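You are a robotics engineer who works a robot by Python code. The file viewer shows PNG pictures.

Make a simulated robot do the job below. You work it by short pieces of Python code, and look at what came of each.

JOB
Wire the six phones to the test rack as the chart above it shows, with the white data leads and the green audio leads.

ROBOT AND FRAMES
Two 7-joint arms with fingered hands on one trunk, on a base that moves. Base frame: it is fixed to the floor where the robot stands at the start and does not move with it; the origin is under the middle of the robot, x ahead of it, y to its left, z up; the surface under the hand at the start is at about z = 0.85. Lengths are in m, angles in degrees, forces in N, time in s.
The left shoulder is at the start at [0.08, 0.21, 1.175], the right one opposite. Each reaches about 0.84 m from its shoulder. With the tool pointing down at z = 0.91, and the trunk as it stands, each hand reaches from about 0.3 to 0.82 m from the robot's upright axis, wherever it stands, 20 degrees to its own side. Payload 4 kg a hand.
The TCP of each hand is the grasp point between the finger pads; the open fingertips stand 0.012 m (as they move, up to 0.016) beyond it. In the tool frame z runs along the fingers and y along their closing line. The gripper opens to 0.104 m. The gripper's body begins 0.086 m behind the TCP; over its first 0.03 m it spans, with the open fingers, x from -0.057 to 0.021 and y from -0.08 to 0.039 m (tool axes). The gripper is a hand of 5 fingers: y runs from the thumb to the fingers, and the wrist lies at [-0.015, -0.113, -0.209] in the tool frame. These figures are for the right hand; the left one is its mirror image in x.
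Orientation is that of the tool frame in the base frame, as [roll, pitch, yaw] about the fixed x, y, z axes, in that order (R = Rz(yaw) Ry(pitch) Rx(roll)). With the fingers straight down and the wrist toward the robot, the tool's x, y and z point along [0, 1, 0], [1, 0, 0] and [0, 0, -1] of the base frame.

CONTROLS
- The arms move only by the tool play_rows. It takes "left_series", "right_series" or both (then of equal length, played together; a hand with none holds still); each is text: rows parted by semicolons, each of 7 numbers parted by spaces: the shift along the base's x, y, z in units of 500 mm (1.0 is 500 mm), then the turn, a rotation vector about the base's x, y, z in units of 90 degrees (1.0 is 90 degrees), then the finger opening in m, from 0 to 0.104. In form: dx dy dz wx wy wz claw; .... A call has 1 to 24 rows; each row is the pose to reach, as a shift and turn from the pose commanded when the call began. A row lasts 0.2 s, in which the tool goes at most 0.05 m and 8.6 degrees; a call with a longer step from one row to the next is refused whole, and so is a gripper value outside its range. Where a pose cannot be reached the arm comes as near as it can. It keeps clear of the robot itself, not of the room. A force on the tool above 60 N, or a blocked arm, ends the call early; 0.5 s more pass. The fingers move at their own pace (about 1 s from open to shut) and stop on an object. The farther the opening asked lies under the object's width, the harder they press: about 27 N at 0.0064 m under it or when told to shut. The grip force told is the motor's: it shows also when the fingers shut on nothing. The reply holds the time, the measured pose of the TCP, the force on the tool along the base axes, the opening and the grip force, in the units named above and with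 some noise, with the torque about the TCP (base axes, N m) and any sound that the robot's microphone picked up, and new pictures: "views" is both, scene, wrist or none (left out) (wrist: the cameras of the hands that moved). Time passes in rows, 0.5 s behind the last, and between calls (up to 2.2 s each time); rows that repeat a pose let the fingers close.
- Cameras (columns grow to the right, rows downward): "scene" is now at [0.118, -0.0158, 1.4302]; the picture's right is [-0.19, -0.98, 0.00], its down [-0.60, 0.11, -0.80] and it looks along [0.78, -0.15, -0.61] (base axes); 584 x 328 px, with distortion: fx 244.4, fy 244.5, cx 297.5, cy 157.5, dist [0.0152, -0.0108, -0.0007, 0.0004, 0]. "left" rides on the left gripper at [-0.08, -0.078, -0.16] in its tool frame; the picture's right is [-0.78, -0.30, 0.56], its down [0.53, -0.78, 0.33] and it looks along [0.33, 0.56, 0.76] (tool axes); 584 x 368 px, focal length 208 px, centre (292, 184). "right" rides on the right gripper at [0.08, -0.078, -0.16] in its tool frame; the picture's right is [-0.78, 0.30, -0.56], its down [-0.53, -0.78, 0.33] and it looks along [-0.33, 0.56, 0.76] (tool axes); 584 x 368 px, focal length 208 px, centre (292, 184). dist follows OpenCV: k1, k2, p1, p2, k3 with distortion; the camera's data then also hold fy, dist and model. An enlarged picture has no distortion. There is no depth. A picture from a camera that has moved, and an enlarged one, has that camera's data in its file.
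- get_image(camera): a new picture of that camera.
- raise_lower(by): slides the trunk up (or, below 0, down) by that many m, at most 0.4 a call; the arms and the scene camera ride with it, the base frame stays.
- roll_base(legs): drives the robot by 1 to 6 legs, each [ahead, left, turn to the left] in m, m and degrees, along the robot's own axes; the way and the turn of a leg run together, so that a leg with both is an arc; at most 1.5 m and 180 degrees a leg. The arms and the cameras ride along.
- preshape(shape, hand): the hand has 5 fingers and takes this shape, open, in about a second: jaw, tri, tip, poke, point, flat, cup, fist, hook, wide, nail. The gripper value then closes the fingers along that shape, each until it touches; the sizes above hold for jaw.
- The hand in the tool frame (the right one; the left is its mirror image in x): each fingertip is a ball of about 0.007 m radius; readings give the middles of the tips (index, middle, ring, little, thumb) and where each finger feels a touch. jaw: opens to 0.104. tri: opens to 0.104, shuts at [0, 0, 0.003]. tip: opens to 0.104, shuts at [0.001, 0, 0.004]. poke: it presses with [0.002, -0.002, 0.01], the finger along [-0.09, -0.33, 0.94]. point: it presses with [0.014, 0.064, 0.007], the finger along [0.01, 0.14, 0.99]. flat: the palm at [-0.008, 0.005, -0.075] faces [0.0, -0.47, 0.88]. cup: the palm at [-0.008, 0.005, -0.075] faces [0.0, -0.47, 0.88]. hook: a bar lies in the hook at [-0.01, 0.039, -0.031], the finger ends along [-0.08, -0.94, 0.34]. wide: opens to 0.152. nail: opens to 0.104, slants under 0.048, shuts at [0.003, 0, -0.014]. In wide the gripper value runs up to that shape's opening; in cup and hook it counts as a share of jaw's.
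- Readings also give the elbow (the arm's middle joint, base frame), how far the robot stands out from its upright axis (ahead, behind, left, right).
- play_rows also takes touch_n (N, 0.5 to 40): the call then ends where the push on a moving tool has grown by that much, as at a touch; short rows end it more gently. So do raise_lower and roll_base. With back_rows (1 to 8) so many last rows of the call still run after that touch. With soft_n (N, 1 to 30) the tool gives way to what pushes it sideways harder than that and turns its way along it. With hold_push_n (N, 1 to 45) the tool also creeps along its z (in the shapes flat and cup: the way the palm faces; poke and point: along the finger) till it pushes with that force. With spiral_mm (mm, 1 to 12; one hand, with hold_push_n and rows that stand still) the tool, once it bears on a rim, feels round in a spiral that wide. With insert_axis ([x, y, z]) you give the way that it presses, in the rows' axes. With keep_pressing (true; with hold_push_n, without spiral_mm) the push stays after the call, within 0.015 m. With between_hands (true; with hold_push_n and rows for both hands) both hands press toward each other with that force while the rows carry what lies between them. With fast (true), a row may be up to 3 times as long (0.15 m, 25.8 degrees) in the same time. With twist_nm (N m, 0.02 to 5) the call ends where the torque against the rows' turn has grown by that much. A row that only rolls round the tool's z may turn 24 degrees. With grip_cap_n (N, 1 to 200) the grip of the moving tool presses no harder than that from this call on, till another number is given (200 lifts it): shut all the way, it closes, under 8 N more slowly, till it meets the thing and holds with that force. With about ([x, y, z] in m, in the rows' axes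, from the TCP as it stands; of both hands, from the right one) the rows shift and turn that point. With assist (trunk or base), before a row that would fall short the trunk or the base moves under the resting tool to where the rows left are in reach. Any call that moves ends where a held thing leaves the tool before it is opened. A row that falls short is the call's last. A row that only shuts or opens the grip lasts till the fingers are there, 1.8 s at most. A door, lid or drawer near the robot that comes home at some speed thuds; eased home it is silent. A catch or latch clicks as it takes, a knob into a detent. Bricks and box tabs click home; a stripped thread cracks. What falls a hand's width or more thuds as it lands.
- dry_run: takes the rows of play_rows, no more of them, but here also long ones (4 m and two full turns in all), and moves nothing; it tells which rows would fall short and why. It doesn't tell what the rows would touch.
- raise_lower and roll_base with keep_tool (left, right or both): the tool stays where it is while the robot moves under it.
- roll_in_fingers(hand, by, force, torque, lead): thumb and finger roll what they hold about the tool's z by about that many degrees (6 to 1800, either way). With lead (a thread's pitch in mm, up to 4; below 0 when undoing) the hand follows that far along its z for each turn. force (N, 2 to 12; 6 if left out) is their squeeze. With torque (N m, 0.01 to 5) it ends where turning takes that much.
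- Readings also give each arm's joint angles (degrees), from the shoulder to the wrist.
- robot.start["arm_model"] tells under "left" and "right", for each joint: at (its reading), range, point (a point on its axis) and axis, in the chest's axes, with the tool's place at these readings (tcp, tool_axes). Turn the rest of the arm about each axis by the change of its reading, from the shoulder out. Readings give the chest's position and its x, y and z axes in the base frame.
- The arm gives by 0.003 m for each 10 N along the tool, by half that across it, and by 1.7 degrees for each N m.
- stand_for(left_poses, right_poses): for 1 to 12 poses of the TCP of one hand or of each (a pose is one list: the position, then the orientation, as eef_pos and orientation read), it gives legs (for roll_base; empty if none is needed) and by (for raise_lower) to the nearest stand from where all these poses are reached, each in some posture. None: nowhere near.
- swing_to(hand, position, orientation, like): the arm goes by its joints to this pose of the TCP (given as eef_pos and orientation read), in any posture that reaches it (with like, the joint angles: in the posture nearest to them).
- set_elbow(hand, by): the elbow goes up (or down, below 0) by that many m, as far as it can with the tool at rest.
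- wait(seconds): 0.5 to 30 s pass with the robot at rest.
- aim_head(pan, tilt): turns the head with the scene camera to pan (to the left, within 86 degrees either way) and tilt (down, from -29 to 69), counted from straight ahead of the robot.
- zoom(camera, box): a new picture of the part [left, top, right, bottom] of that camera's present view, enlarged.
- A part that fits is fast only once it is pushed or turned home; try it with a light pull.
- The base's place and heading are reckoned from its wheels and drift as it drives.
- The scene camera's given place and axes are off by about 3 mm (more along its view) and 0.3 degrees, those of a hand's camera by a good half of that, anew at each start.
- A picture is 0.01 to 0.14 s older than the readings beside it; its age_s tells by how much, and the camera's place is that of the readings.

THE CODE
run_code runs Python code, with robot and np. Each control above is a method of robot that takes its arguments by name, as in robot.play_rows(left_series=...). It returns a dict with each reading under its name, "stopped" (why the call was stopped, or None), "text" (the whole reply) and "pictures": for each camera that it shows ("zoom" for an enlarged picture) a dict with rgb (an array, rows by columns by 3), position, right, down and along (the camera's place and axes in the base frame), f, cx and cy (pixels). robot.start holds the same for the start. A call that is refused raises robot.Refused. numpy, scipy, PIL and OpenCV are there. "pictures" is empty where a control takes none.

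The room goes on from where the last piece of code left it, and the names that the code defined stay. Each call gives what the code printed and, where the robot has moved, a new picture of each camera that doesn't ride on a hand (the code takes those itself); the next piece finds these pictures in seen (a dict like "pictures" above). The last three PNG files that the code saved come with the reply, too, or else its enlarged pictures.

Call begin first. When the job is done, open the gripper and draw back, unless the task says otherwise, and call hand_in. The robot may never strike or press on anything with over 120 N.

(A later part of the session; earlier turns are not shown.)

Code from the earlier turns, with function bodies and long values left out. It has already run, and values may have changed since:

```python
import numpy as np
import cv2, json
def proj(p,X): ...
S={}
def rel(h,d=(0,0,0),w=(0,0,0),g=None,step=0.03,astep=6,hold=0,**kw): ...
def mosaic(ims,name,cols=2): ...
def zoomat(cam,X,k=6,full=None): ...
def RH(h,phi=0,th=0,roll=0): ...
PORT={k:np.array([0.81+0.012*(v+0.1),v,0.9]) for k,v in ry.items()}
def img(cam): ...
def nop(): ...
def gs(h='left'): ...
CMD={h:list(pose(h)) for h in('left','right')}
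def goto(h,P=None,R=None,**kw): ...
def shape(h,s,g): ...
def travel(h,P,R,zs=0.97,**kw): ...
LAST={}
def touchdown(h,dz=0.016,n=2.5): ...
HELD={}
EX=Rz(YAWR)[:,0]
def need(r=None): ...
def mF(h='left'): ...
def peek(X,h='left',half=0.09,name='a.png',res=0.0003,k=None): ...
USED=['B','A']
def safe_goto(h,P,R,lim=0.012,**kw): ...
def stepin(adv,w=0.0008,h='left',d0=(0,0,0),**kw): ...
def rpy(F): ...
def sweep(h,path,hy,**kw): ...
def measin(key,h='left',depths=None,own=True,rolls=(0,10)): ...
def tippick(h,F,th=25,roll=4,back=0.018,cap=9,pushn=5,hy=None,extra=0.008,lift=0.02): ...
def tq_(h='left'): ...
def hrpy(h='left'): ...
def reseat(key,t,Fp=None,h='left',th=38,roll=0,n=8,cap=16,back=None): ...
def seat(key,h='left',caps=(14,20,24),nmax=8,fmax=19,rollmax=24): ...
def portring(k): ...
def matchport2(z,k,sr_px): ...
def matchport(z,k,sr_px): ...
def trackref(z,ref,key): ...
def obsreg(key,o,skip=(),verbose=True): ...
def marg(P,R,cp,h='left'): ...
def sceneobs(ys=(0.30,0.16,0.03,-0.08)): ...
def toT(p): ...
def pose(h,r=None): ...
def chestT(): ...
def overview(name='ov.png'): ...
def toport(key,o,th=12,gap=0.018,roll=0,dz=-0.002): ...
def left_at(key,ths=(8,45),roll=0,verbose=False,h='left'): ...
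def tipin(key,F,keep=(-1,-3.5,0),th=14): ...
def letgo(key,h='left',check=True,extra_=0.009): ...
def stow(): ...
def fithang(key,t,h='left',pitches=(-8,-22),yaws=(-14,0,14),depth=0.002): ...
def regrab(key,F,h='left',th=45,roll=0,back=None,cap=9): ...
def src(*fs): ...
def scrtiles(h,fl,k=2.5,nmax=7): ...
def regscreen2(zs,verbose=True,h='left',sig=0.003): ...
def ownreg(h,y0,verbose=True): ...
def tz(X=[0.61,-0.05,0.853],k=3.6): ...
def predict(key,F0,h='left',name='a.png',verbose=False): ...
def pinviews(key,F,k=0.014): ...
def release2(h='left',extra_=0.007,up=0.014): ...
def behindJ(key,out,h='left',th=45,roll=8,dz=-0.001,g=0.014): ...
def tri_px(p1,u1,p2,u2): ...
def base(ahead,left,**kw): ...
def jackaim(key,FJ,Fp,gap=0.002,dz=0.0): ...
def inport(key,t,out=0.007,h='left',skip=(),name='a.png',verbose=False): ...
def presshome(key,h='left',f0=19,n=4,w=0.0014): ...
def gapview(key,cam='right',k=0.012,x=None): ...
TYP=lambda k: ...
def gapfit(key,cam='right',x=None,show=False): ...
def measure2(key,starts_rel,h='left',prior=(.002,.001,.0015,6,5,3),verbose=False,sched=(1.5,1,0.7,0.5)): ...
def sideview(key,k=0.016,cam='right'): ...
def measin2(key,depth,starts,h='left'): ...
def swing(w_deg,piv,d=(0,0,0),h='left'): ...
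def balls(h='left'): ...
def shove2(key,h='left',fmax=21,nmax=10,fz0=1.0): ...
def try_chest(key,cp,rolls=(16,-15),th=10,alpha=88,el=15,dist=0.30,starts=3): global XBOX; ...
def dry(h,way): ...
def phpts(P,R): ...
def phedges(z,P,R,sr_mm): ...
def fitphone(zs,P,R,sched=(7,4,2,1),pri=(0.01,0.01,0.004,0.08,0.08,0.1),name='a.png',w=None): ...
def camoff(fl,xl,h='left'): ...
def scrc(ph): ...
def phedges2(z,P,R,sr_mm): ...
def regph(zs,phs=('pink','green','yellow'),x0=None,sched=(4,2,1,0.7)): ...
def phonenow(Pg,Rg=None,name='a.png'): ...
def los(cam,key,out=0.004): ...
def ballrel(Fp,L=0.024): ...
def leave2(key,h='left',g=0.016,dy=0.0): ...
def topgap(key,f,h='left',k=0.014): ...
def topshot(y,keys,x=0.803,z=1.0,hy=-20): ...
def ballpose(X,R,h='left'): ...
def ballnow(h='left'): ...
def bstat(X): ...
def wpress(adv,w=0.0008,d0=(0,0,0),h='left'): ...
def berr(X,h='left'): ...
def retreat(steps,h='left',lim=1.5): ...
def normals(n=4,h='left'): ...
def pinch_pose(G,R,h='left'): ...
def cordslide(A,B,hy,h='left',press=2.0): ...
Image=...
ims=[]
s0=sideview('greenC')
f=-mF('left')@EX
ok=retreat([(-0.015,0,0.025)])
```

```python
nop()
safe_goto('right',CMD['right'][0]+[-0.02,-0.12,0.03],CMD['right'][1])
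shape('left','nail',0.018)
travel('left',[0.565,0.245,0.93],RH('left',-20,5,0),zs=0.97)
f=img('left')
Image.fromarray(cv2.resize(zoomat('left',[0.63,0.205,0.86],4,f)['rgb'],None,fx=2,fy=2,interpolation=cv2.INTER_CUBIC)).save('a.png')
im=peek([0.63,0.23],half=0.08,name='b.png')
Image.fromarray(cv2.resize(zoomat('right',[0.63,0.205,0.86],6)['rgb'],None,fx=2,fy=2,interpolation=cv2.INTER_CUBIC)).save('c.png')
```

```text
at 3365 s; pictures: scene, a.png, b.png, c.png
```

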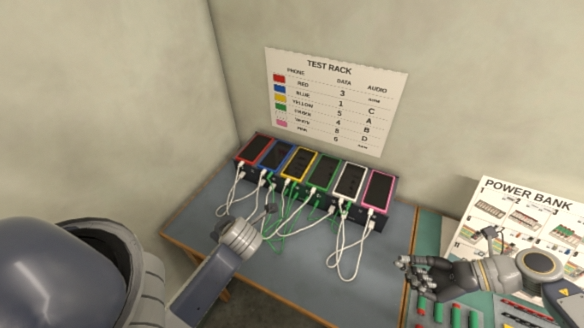

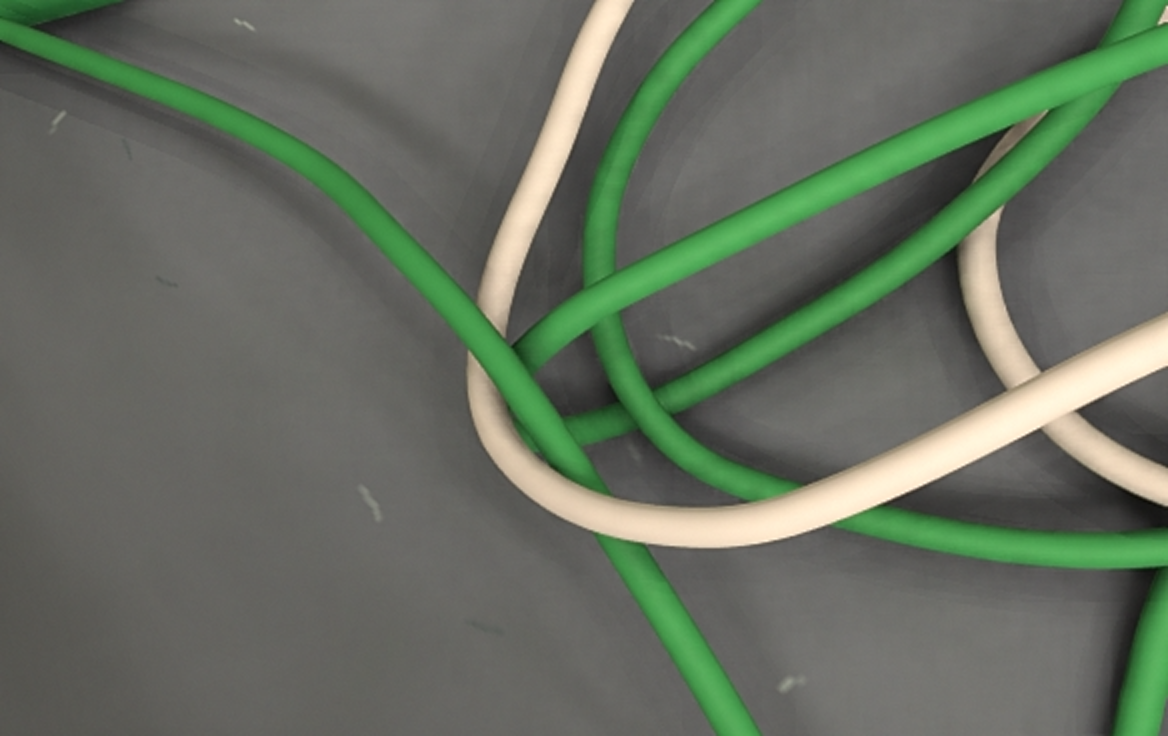

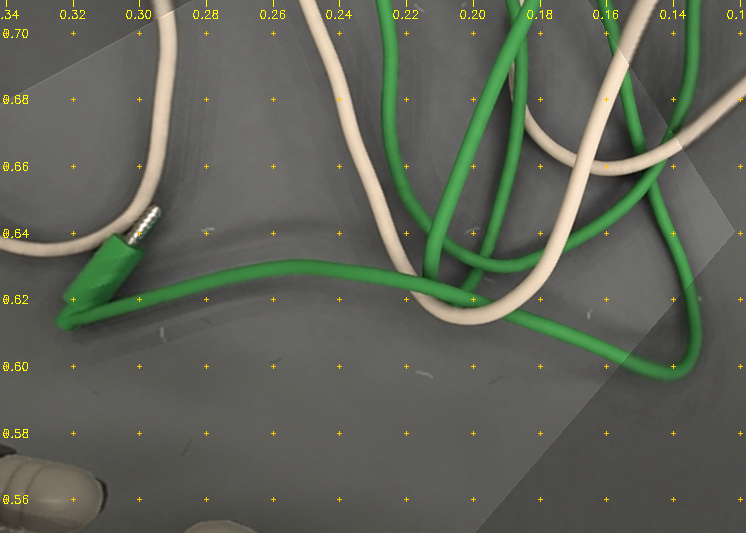

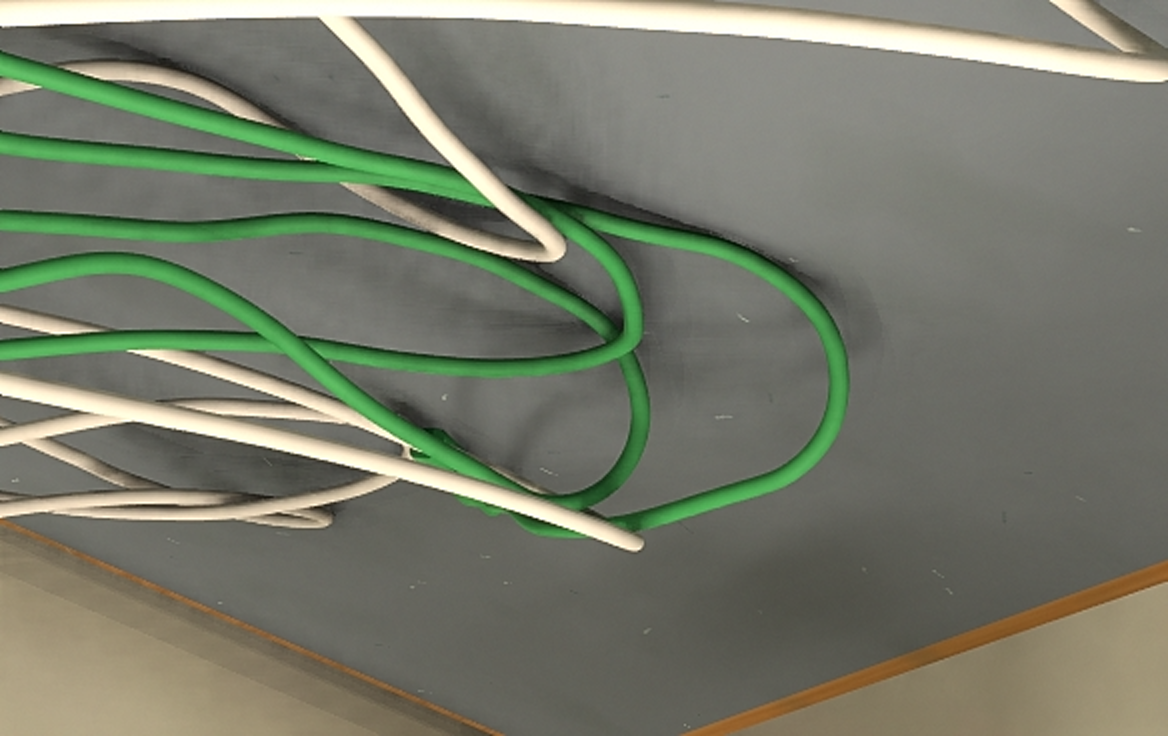

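```python
nop()
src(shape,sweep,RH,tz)
goto('left',[0.565,0.16,0.99],RH('left',-10,5,0));need()
shape('left','point',0.02);print(S['left_fingertips'],pose('left')[0])
```

```text
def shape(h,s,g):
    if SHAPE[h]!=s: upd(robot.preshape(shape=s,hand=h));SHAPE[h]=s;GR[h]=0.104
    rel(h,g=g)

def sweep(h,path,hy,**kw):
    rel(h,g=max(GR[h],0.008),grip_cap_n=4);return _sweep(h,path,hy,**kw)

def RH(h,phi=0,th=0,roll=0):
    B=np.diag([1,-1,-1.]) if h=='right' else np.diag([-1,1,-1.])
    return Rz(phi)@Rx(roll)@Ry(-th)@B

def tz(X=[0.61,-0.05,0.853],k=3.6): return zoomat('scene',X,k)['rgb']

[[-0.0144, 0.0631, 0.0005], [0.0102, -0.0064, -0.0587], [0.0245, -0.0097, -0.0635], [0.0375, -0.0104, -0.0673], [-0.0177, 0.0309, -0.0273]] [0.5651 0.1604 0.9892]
at 3373 s; pictures: scene
```

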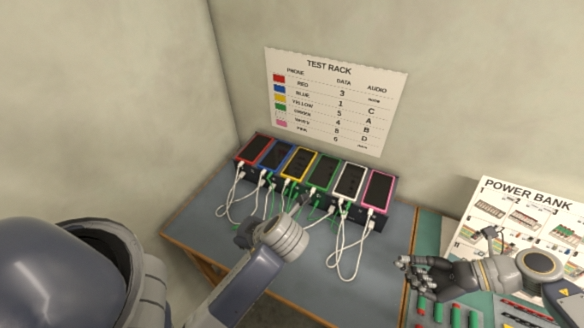

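```python
nop()
IDX=np.array([-0.0144,0.0631,0.0005])
def idxpose(X,R): return np.array(X)-R@IDX
Rp=RH('left',-10,0,-6)
safe_goto('left',idxpose([0.60,0.15,0.935],Rp),Rp);need()
f=img('left');print(f['position'])
im=peek([0.61,0.15],half=0.07,name='b.png')
zr=zoomat('right',[0.61,0.15,0.86],6)
def mark(z,pts):
    a=z['rgb'].copy()
    for X in pts:
        u=proj(z,np.array(X));cv2.drawMarker(a,(int(u[0]),int(u[1])),(255,0,0),cv2.MARKER_CROSS,10,1)
    return a
pts=[[0.615,0.148,0.85],[0.615,0.148,0.86],[0.615,0.148,0.87],[0.615,0.148,0.89]]
mosaic([mark(zr,pts),mark(zoomat('scene',[0.61,0.15,0.86],6),pts),mark(zoomat('left',[0.61,0.15,0.86],3,f),pts),mark(f,pts)],'a.png')
```

```text
[0.6444 0.0181 1.1101]
at 3375 s; pictures: scene, b.png, a.png
```

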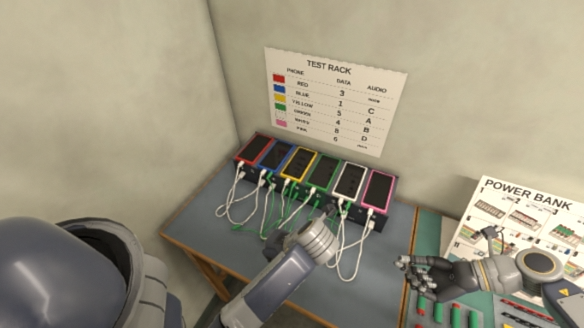

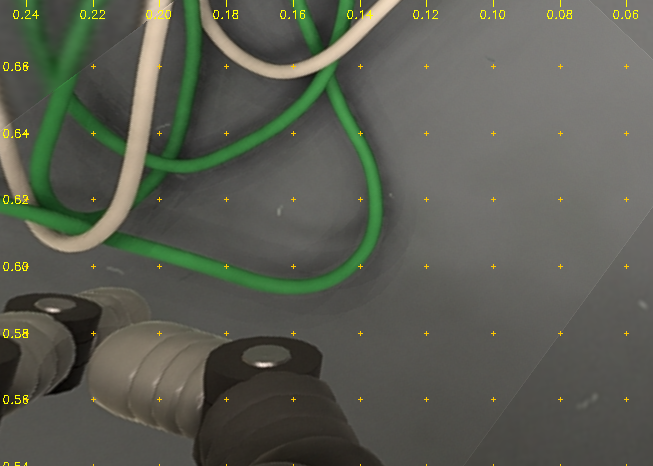

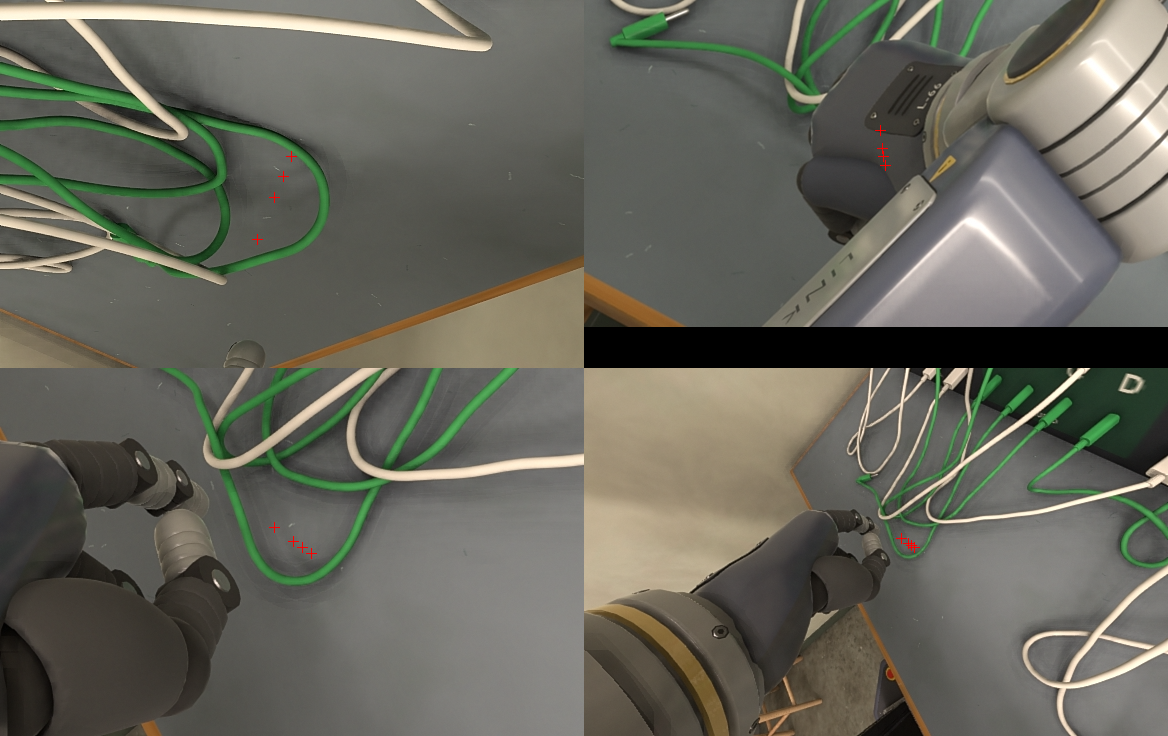

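```python
nop()
Rp=RH('left',-10,-8,-10)
safe_goto('left',idxpose([0.617,0.149,0.93],Rp),Rp);need()
goto('left',idxpose([0.617,0.149,0.865],Rp),Rp,step=0.005,touch_n=2);need()
z=touchdown('left',dz=0.014,n=1.5);P,R=pose('left');print('tip',P+R@IDX,mF('left'))
rel('left',(0,0,0.0008),hold=2);print(mF('left'),S['left_touch'])
def looks():
    X=[0.61,0.18,0.87]
    return [zoomat('left',X,2.5)['rgb'],zoomat('right',X,5)['rgb']]
ims=looks()
rel('left',(-0.03,-0.04,0),step=0.005,touch_n=2);rel('left',hold=3);print(mF('left'),S['left_touch'])
mosaic(ims+looks(),'a.png')
```

```text
tip [0.6181 0.15   0.8558] [ 0.1896 -0.2531  1.7   ]
Traceback (most recent call last):
  File "code575", line 6, in <module>
    rel('left',(0,0,0.0008),hold=2);print(mF('left'),S['left_touch'])
                                                     ~^^^^^^^^^^^^^^
KeyError: 'left_touch'
at 3381 s; pictures: scene
```

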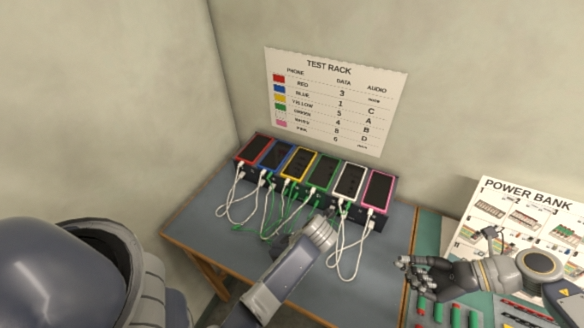

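```python
nop()
print(mF('left'),S.get('left_touch'))
def looks():
    X=[0.61,0.18,0.87]
    return [zoomat('left',X,2.0)['rgb'],zoomat('right',X,4.5)['rgb']]
ims=looks()
rel('left',(-0.03,-0.04,0),step=0.005,touch_n=2);rel('left',hold=3);print(mF('left'),S.get('left_touch'))
mosaic(ims+looks(),'a.png')
```

```text
[-0.0097 -0.351   0.34  ] None
STOP stopped in row 9 (left hand): the force on the tool changed by as much as was asked; the commanded pose now lies on the row's line, as far along as the tool got
[1.6984 0.4069 0.31  ] None
at 3385 s; pictures: scene, a.png
```

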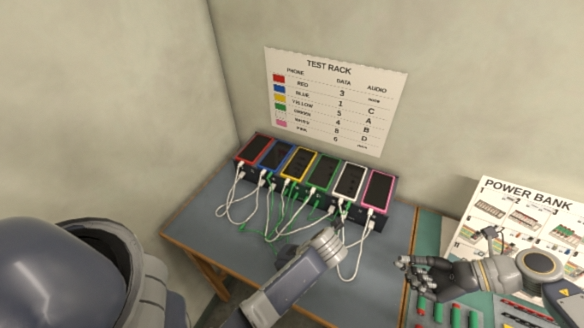

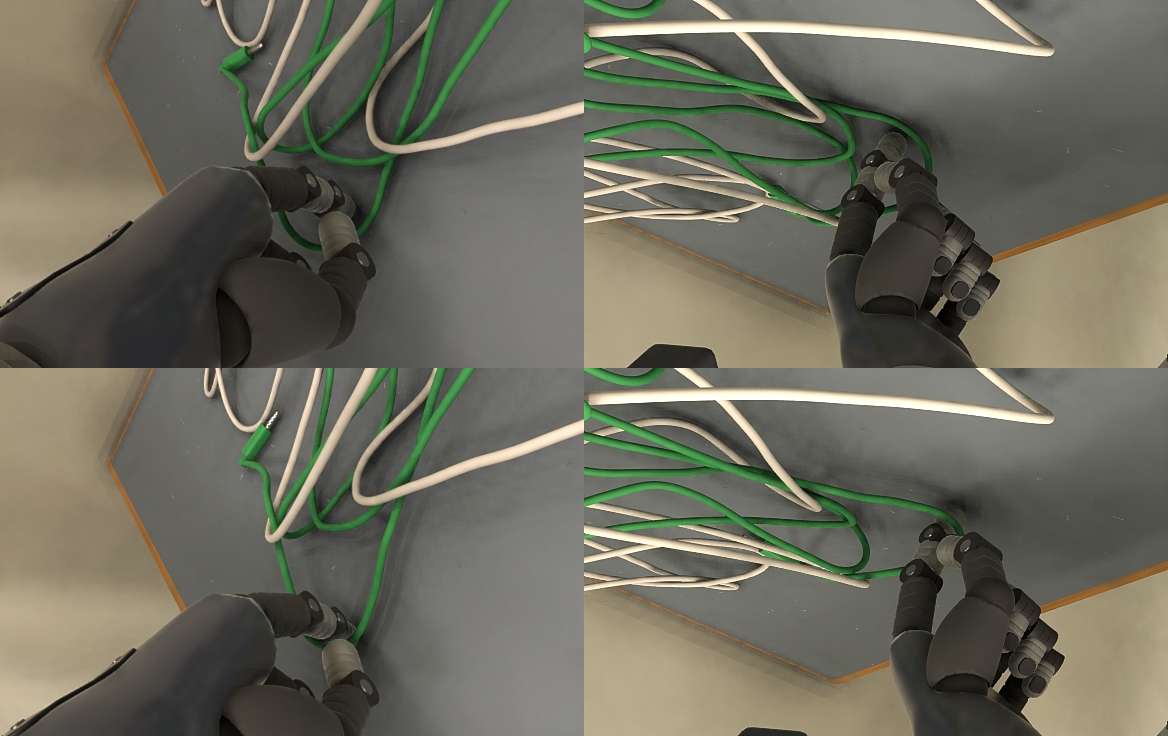

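```python
nop()
P,R=pose('left');X=P+R@IDX;print(X)
rel('left',(0.009,-0.022,0),step=0.004,touch_n=2);rel('left',hold=3);print(mF('left'))
rel('left',(0.011,-0.022,0),step=0.004,touch_n=2);rel('left',hold=3);print(mF('left'))
P,R=pose('left');X=P+R@IDX;print(X)
mosaic(looks()+[zoomat('scene',[0.63,0.2,0.87],5)],'a.png')
```

```text
[0.5957 0.1211 0.858 ]
[0.6011 0.4107 0.48  ]
[1.0597 0.616  0.07  ]
[0.6184 0.0769 0.8565]
at 3390 s; pictures: scene, a.png
```

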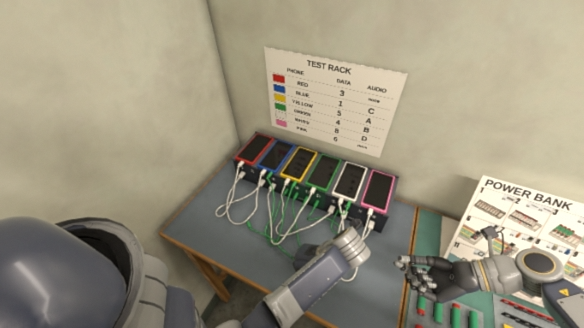

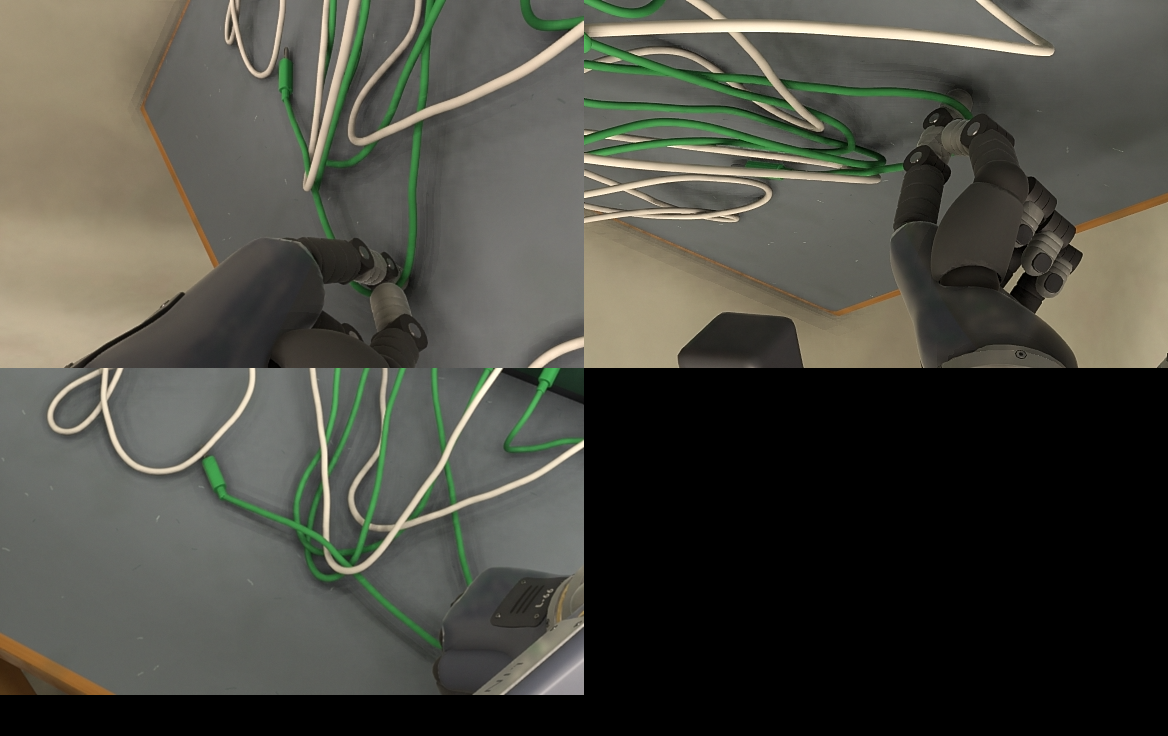

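```python
nop()
rel('left',(0.006,0.008,0),step=0.004,hold=1)
ok=retreat([(0,0,0.012),(0,0,0.02),(-0.01,0,0.03)])
if ok:
    goto('left',[0.56,0.10,0.99],RH('left',-30,0,0));need();shape('left','tip',0.014)
    goto('left',[0.565,0.14,0.93],RH('left',-30,0,0));need()
    im=peek([0.61,0.16],half=0.09,name='b.png')
    f1=img('left');z1=zoomat('left',[0.61,0.16,0.86],2.2,f1);z2=zoomat('right',[0.61,0.14,0.86],4.5)
    mosaic([z1,z2],'a.png')
```

```text
[0.5976 0.0254 0.8808] F [-0.1 -0.1 -0.1] []
   [0.5984 0.0278 0.9026] F [ 0.3  0.  -0.1] []
   [0.5891 0.0268 0.9316] F [ 0.2  0.1 -0. ] []
at 3405 s; pictures: scene, b.png, a.png
```

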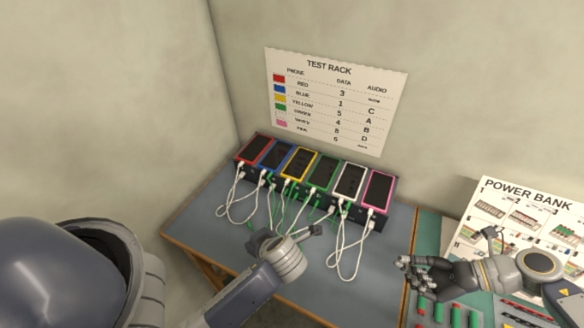

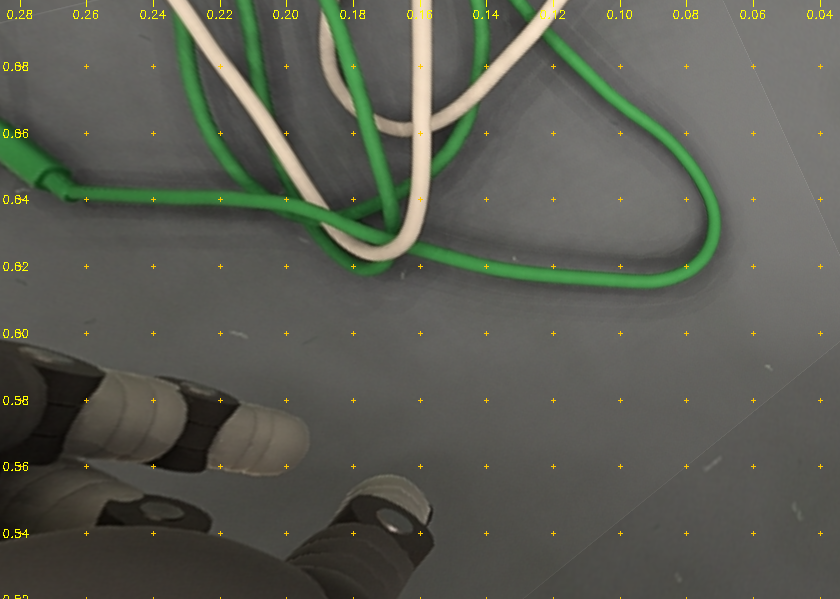

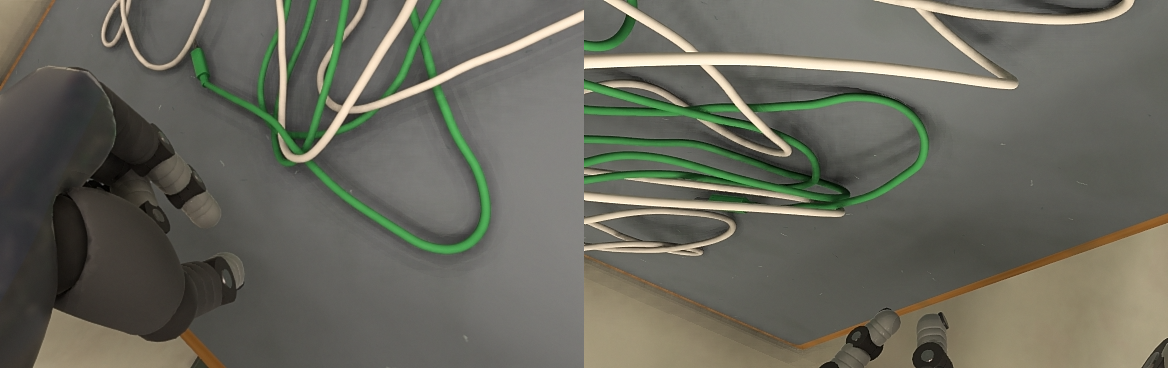

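```python
nop()
def ray_(z,uv):
    d=z['along']+z['right']*(uv[0]-z['cx'])/z['f']+z['down']*(uv[1]-z['cy'])/z['f'];return d/np.linalg.norm(d)
cur=np.array([(240,207),(270,202),(300,190),(325,171),(341,147),(335,120),(310,101),(270,97)],float)
cur=np.concatenate([np.linspace(a,b,20) for a,b in zip(cur[:-1],cur[1:])])
for uv in[(315,172),(340,192),(370,215),(400,236),(440,251),(480,225)]:
    d=ray_(z1,uv);best=None
    for h in np.arange(0.85,0.92,0.001):
        X=z1['position']+d*(h-z1['position'][2])/d[2];e=np.linalg.norm(cur-proj(z2,X),axis=1).min()
        if best is None or e<best[0]: best=(e,X)
    print(uv,best[1].round(4),round(best[0],1))
```

```text
(315, 172) [0.6202 0.1432 0.877 ] 0.7
(340, 192) [0.6172 0.126  0.878 ] 0.7
(370, 215) [0.6146 0.1088 0.876 ] 0.6
(400, 236) [0.613 0.094 0.872] 0.6
(440, 251) [0.6156 0.0772 0.873 ] 0.1
(480, 225) [0.6287 0.0656 0.899 ] 0.3
at 3405 s; pictures: none, as the robot has not moved
```

```python
nop()
Rq=RH('left',-85,-20,0);TP=np.array([-0.001,0,0.004])
Xq=np.array([0.617,0.120,0.8775])
rel('left',g=0.018)
safe_goto('left',Xq+[0,-0.01,0.06]-Rq@TP,Rq);need()
goto('left',Xq+[0,0,0.001]-Rq@TP,Rq,step=0.006,touch_n=2);rel('left',hold=2);gs()
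mosaic([zoomat('left',Xq,3),zoomat('right',Xq,6)],'a.png')
```

```text
P [0.6179 0.1203 0.8811] F [ 0.1 -0.1  0. ] w 0.0179 g 0.1 I [-0.0005, 0.0146, 0.004] T [0.0004, -0.0168, 0.0031] touch [None, None, None, None, None]
at 3412 s; pictures: scene, a.png
```

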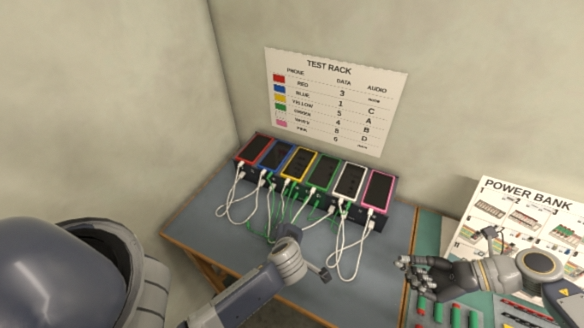

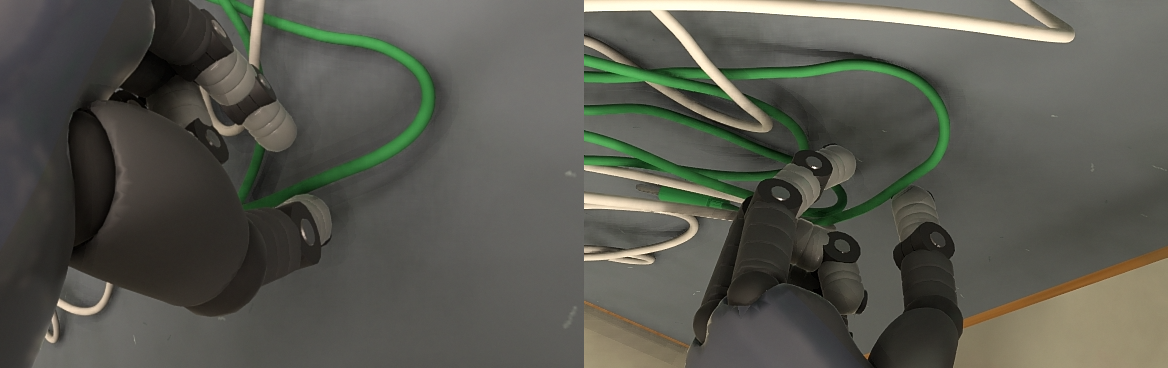

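```python
nop()
rel('left',(-0.005,0,-0.001),step=0.003)
rel('left',g=0,hold=4,grip_cap_n=6);gs()
ims=[zoomat('left',Xq,3),zoomat('right',Xq,6)]
if any(S.get('left_touch') or []):
    rel('left',(-0.03,-0.03,0),step=0.005,touch_n=2);rel('left',hold=2);gs()
    ims+=[zoomat('scene',[0.62,0.18,0.87],5),zoomat('right',Xq,4)]
mosaic(ims,'a.png')
```

```text
P [0.6131 0.1199 0.88  ] F [-0.1  0.1  0.1] w 0.0001 g 6.2 I [-0.0012, 0.006, 0.0048] T [0.0002, -0.0074, 0.0044] touch [None, None, None, None, None]
at 3415 s; pictures: scene, a.png
```

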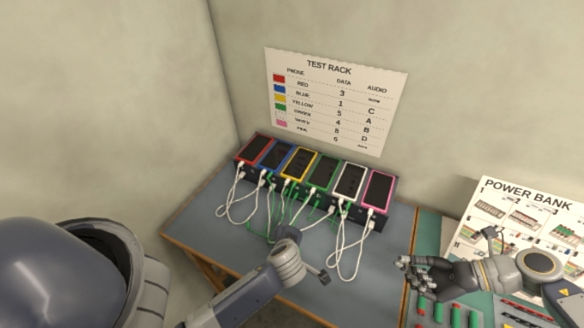

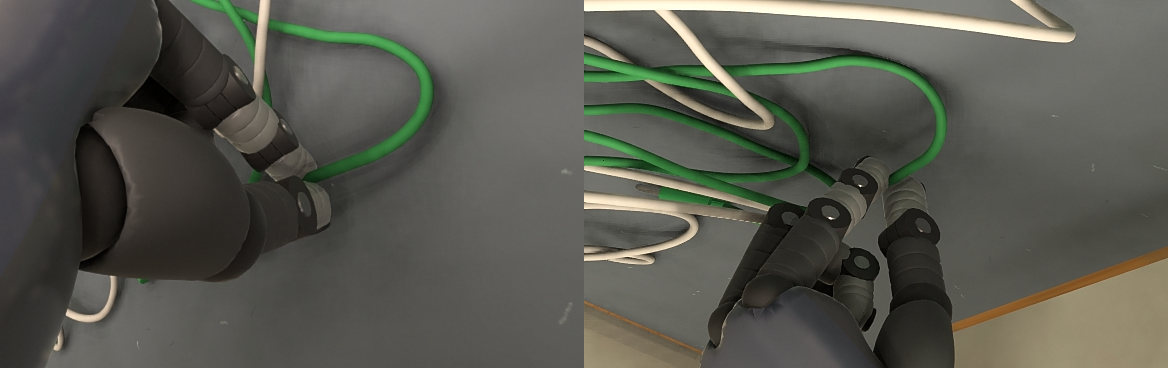

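```python
nop()
rel('left',g=0.014,hold=1)
rel('left',(0,0,-0.0055),step=0.003,hold=1)
ims=[zoomat('left',Xq,4),zoomat('right',Xq,6)]
rel('left',g=0,hold=4,grip_cap_n=6);gs()
ims+=[zoomat('left',Xq,4),zoomat('right',Xq,6)]
mosaic(ims,'a.png')
```

```text
P [0.6135 0.1205 0.8743] F [-0.   0.   0.1] w 0.0001 g 6.2 I [-0.0017, 0.0008, 0.0024] T [0.0, -0.0073, 0.0033] touch [None, None, None, None, None]
at 3418 s; pictures: scene, a.png
```

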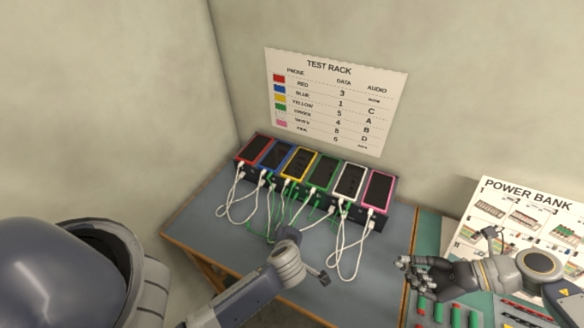

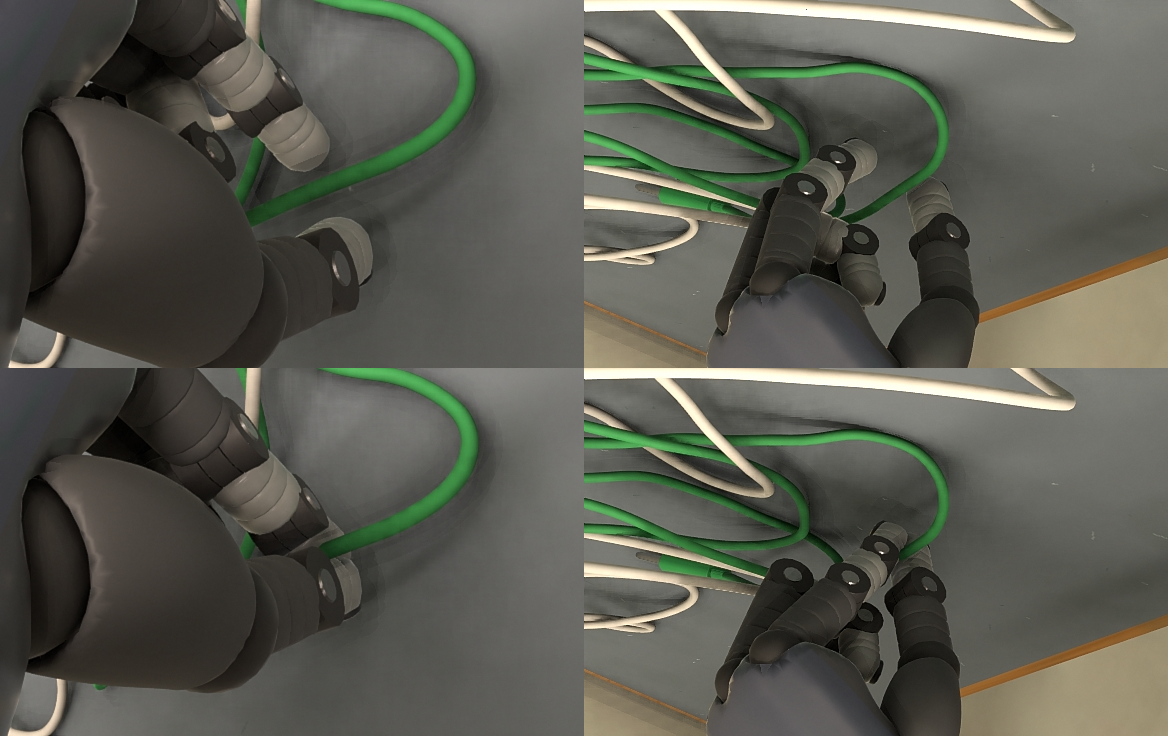

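```python
nop()
rel('left',(-0.02,-0.025,0),step=0.005,touch_n=2);rel('left',hold=2);gs()
mosaic([zoomat('left',Xq+[-0.01,-0.01,0],2.5),zoomat('right',Xq,4.5),zoomat('scene',[0.62,0.18,0.87],5)],'a.png')
```

```text
P [0.5923 0.0945 0.8747] F [0.5 0.1 0.2] w 0.0001 g 6.7 I [-0.0017, 0.0008, 0.0024] T [0.0, -0.0073, 0.0033] touch [None, None, None, None, None]
at 3421 s; pictures: scene, a.png
```

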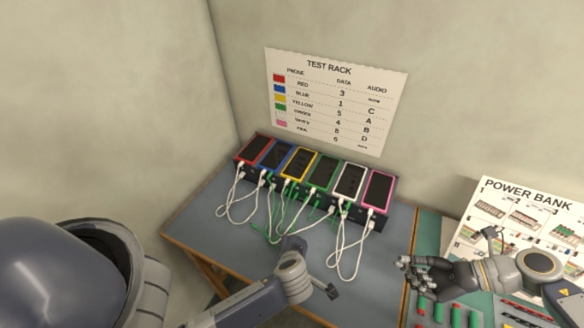

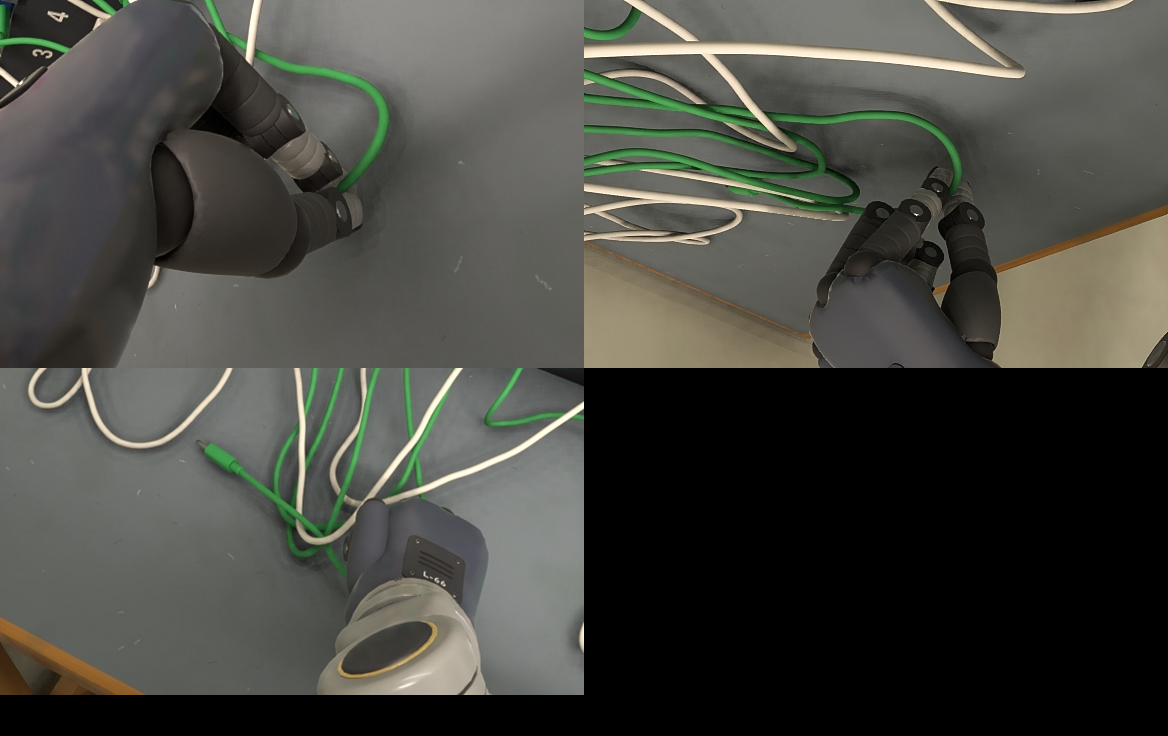

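```python
nop()
rel('left',(-0.03,-0.04,0),step=0.005,touch_n=1.8);rel('left',hold=2);gs()
mosaic([zoomat('left',[0.60,0.09,0.87],2),zoomat('right',Xq,4),zoomat('scene',[0.62,0.16,0.87],5)],'a.png')
```

```text
STOP stopped in row 8 (left hand): the force on the tool changed by as much as was asked; the commanded pose now lies on the row's line, as far along as the tool got
 P [0.5738 0.0685 0.8737] F [1.4 0.6 0.4] w 0.0001 g 6.3 I [-0.0017, 0.0008, 0.0024] T [0.0, -0.0073, 0.0033] touch [None, None, None, None, None]
at 3424 s; pictures: scene, a.png
```

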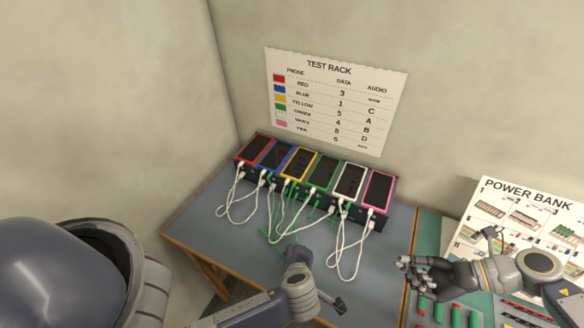

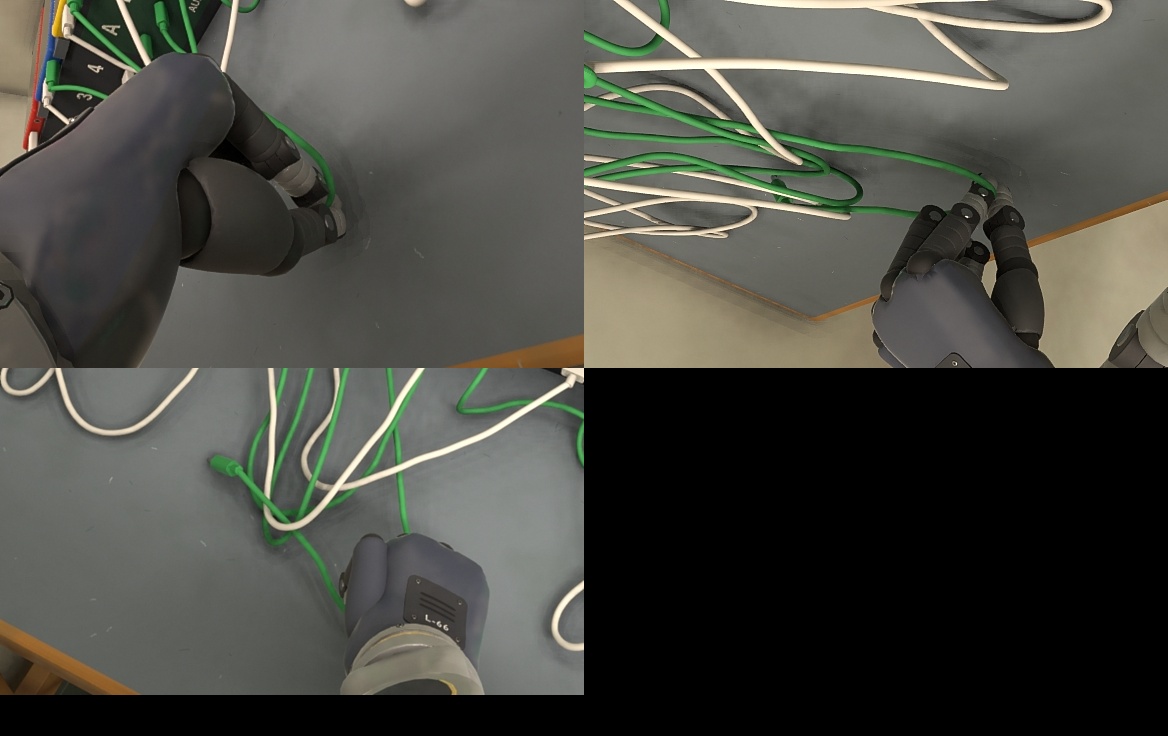

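```python
nop()
rel('left',(0.008,0.003,0),step=0.004)
rel('left',g=0.018,hold=2)
ok=retreat([(0,0,0.012),(-0.01,0,0.03)])
goto('left',[0.555,0.14,0.935],RH('left',-30,0,0));need()
im=peek([0.61,0.14],half=0.09,name='b.png')
f1=img('left');z1=zoomat('left',[0.61,0.14,0.86],2.2,f1);z2=zoomat('right',[0.61,0.14,0.86],4.5)
mosaic([z1,z2],'a.png')
```

```text
[0.5817 0.0722 0.8857] F [ 0.2  0.1 -0. ] []
   [0.5723 0.0717 0.9158] F [ 0.  -0.1 -0.2] []
at 3434 s; pictures: scene, b.png, a.png
```

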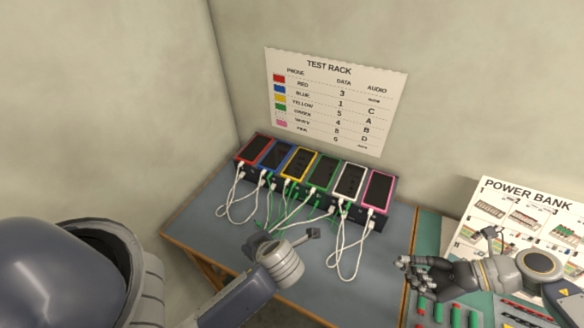

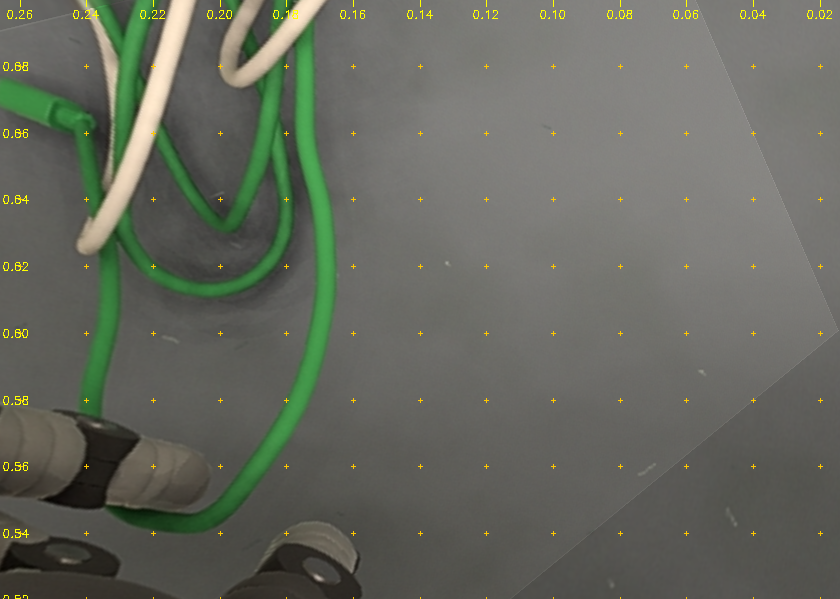

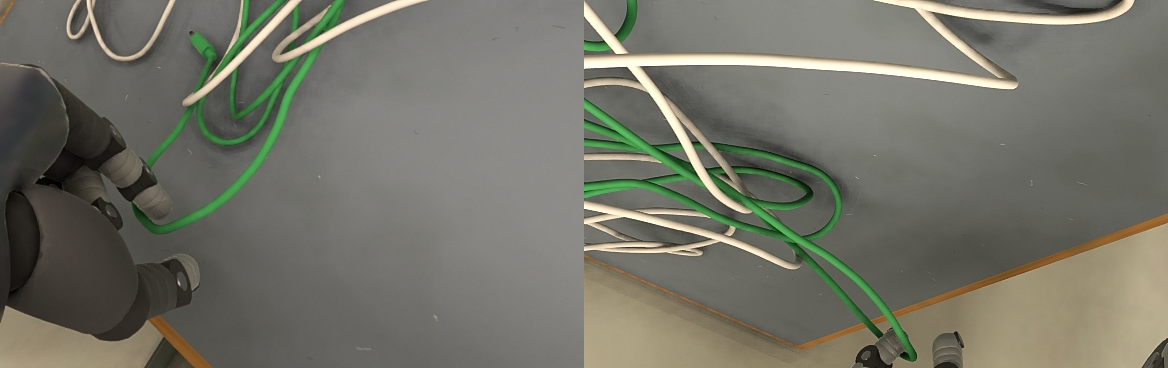

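```python
nop()
rel('left',hold=3);gs()
rel('left',(0.003,-0.02,-0.03),g=0.002,step=0.005,touch_n=2.5);rel('left',hold=2);gs()
ims=[zoomat('left',[0.60,0.16,0.87],2),zoomat('right',[0.60,0.14,0.87],4)]
rel('left',(-0.025,-0.012,0),step=0.003,touch_n=2.8);rel('left',hold=2);gs()
mosaic(ims+[zoomat('left',[0.60,0.16,0.87],2),zoomat('right',[0.60,0.14,0.87],4)],'a.png')
```

```text
P [0.5551 0.1422 0.9349] F [-0.1 -0.1 -0. ] w 0.0169 g 0.1 I [-0.0003, 0.016, 0.0039] T [-0.0002, -0.0166, 0.004] touch [None, None, None, None, None]
 P [0.5574 0.1206 0.9057] F [-0.1 -0.2 -0. ] w 0.0001 g 5.6 I [-0.0018, 0.0044, 0.0037] T [0.0003, -0.0046, 0.0031] touch [None, None, None, None, None]
STOP stopped in row 8 (left hand): the force on the tool changed by as much as was asked; the commanded pose now lies on the row's line, as far along as the tool got
 P [0.5433 0.113  0.9054] F [2.3 0.5 0.1] w 0.0001 g 5.9 I [-0.0018, 0.0044, 0.0037] T [0.0003, -0.0046, 0.0031] touch [None, None, None, None, None]
at 3441 s; pictures: scene, a.png
```

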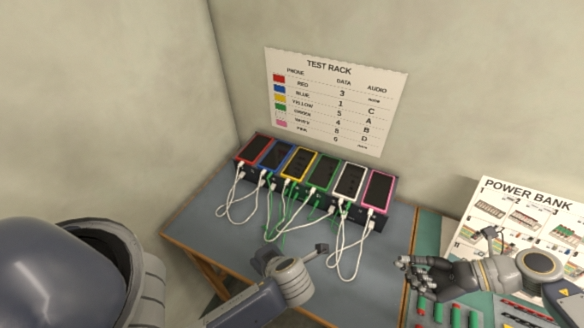

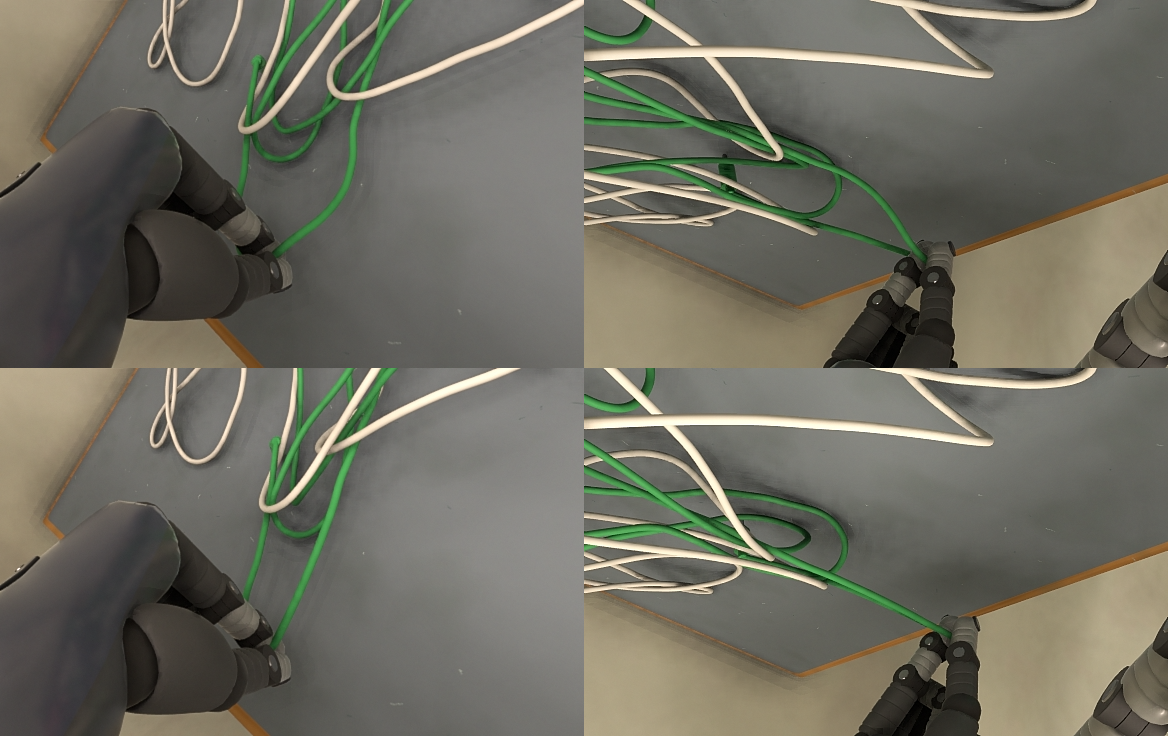

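```python
nop()
rel('left',(0.012,0,-0.005),step=0.004)
goto('left',[0.578,0.062,0.868],RH('left',-60,0,0),step=0.005,astep=3,touch_n=2);rel('left',hold=2);gs()
rel('left',(0.006,0.003,0),step=0.004)
rel('left',g=0.045,hold=2)
ims=[zoomat('left',[0.60,0.10,0.87],1.8),zoomat('right',[0.60,0.12,0.87],4)]
ok=retreat([(0.002,0.002,0.012),(0,0,0.025)])
mosaic(ims+[zoomat('left',[0.60,0.10,0.87],1.8),zoomat('right',[0.60,0.12,0.87],4)],'a.png')
```

```text
P [0.5778 0.0626 0.8684] F [ 0.3 -0.   0. ] w 0.0001 g 5.5 I [-0.0021, 0.004, 0.0039] T [0.0003, -0.0046, 0.0031] touch [None, None, None, None, None]
   [0.5852 0.068  0.8808] F [-0.1  0.   0.1] []
   [0.5864 0.0684 0.905 ] F [-0.3 -0.1 -0. ] []
at 3453 s; pictures: scene, a.png
```

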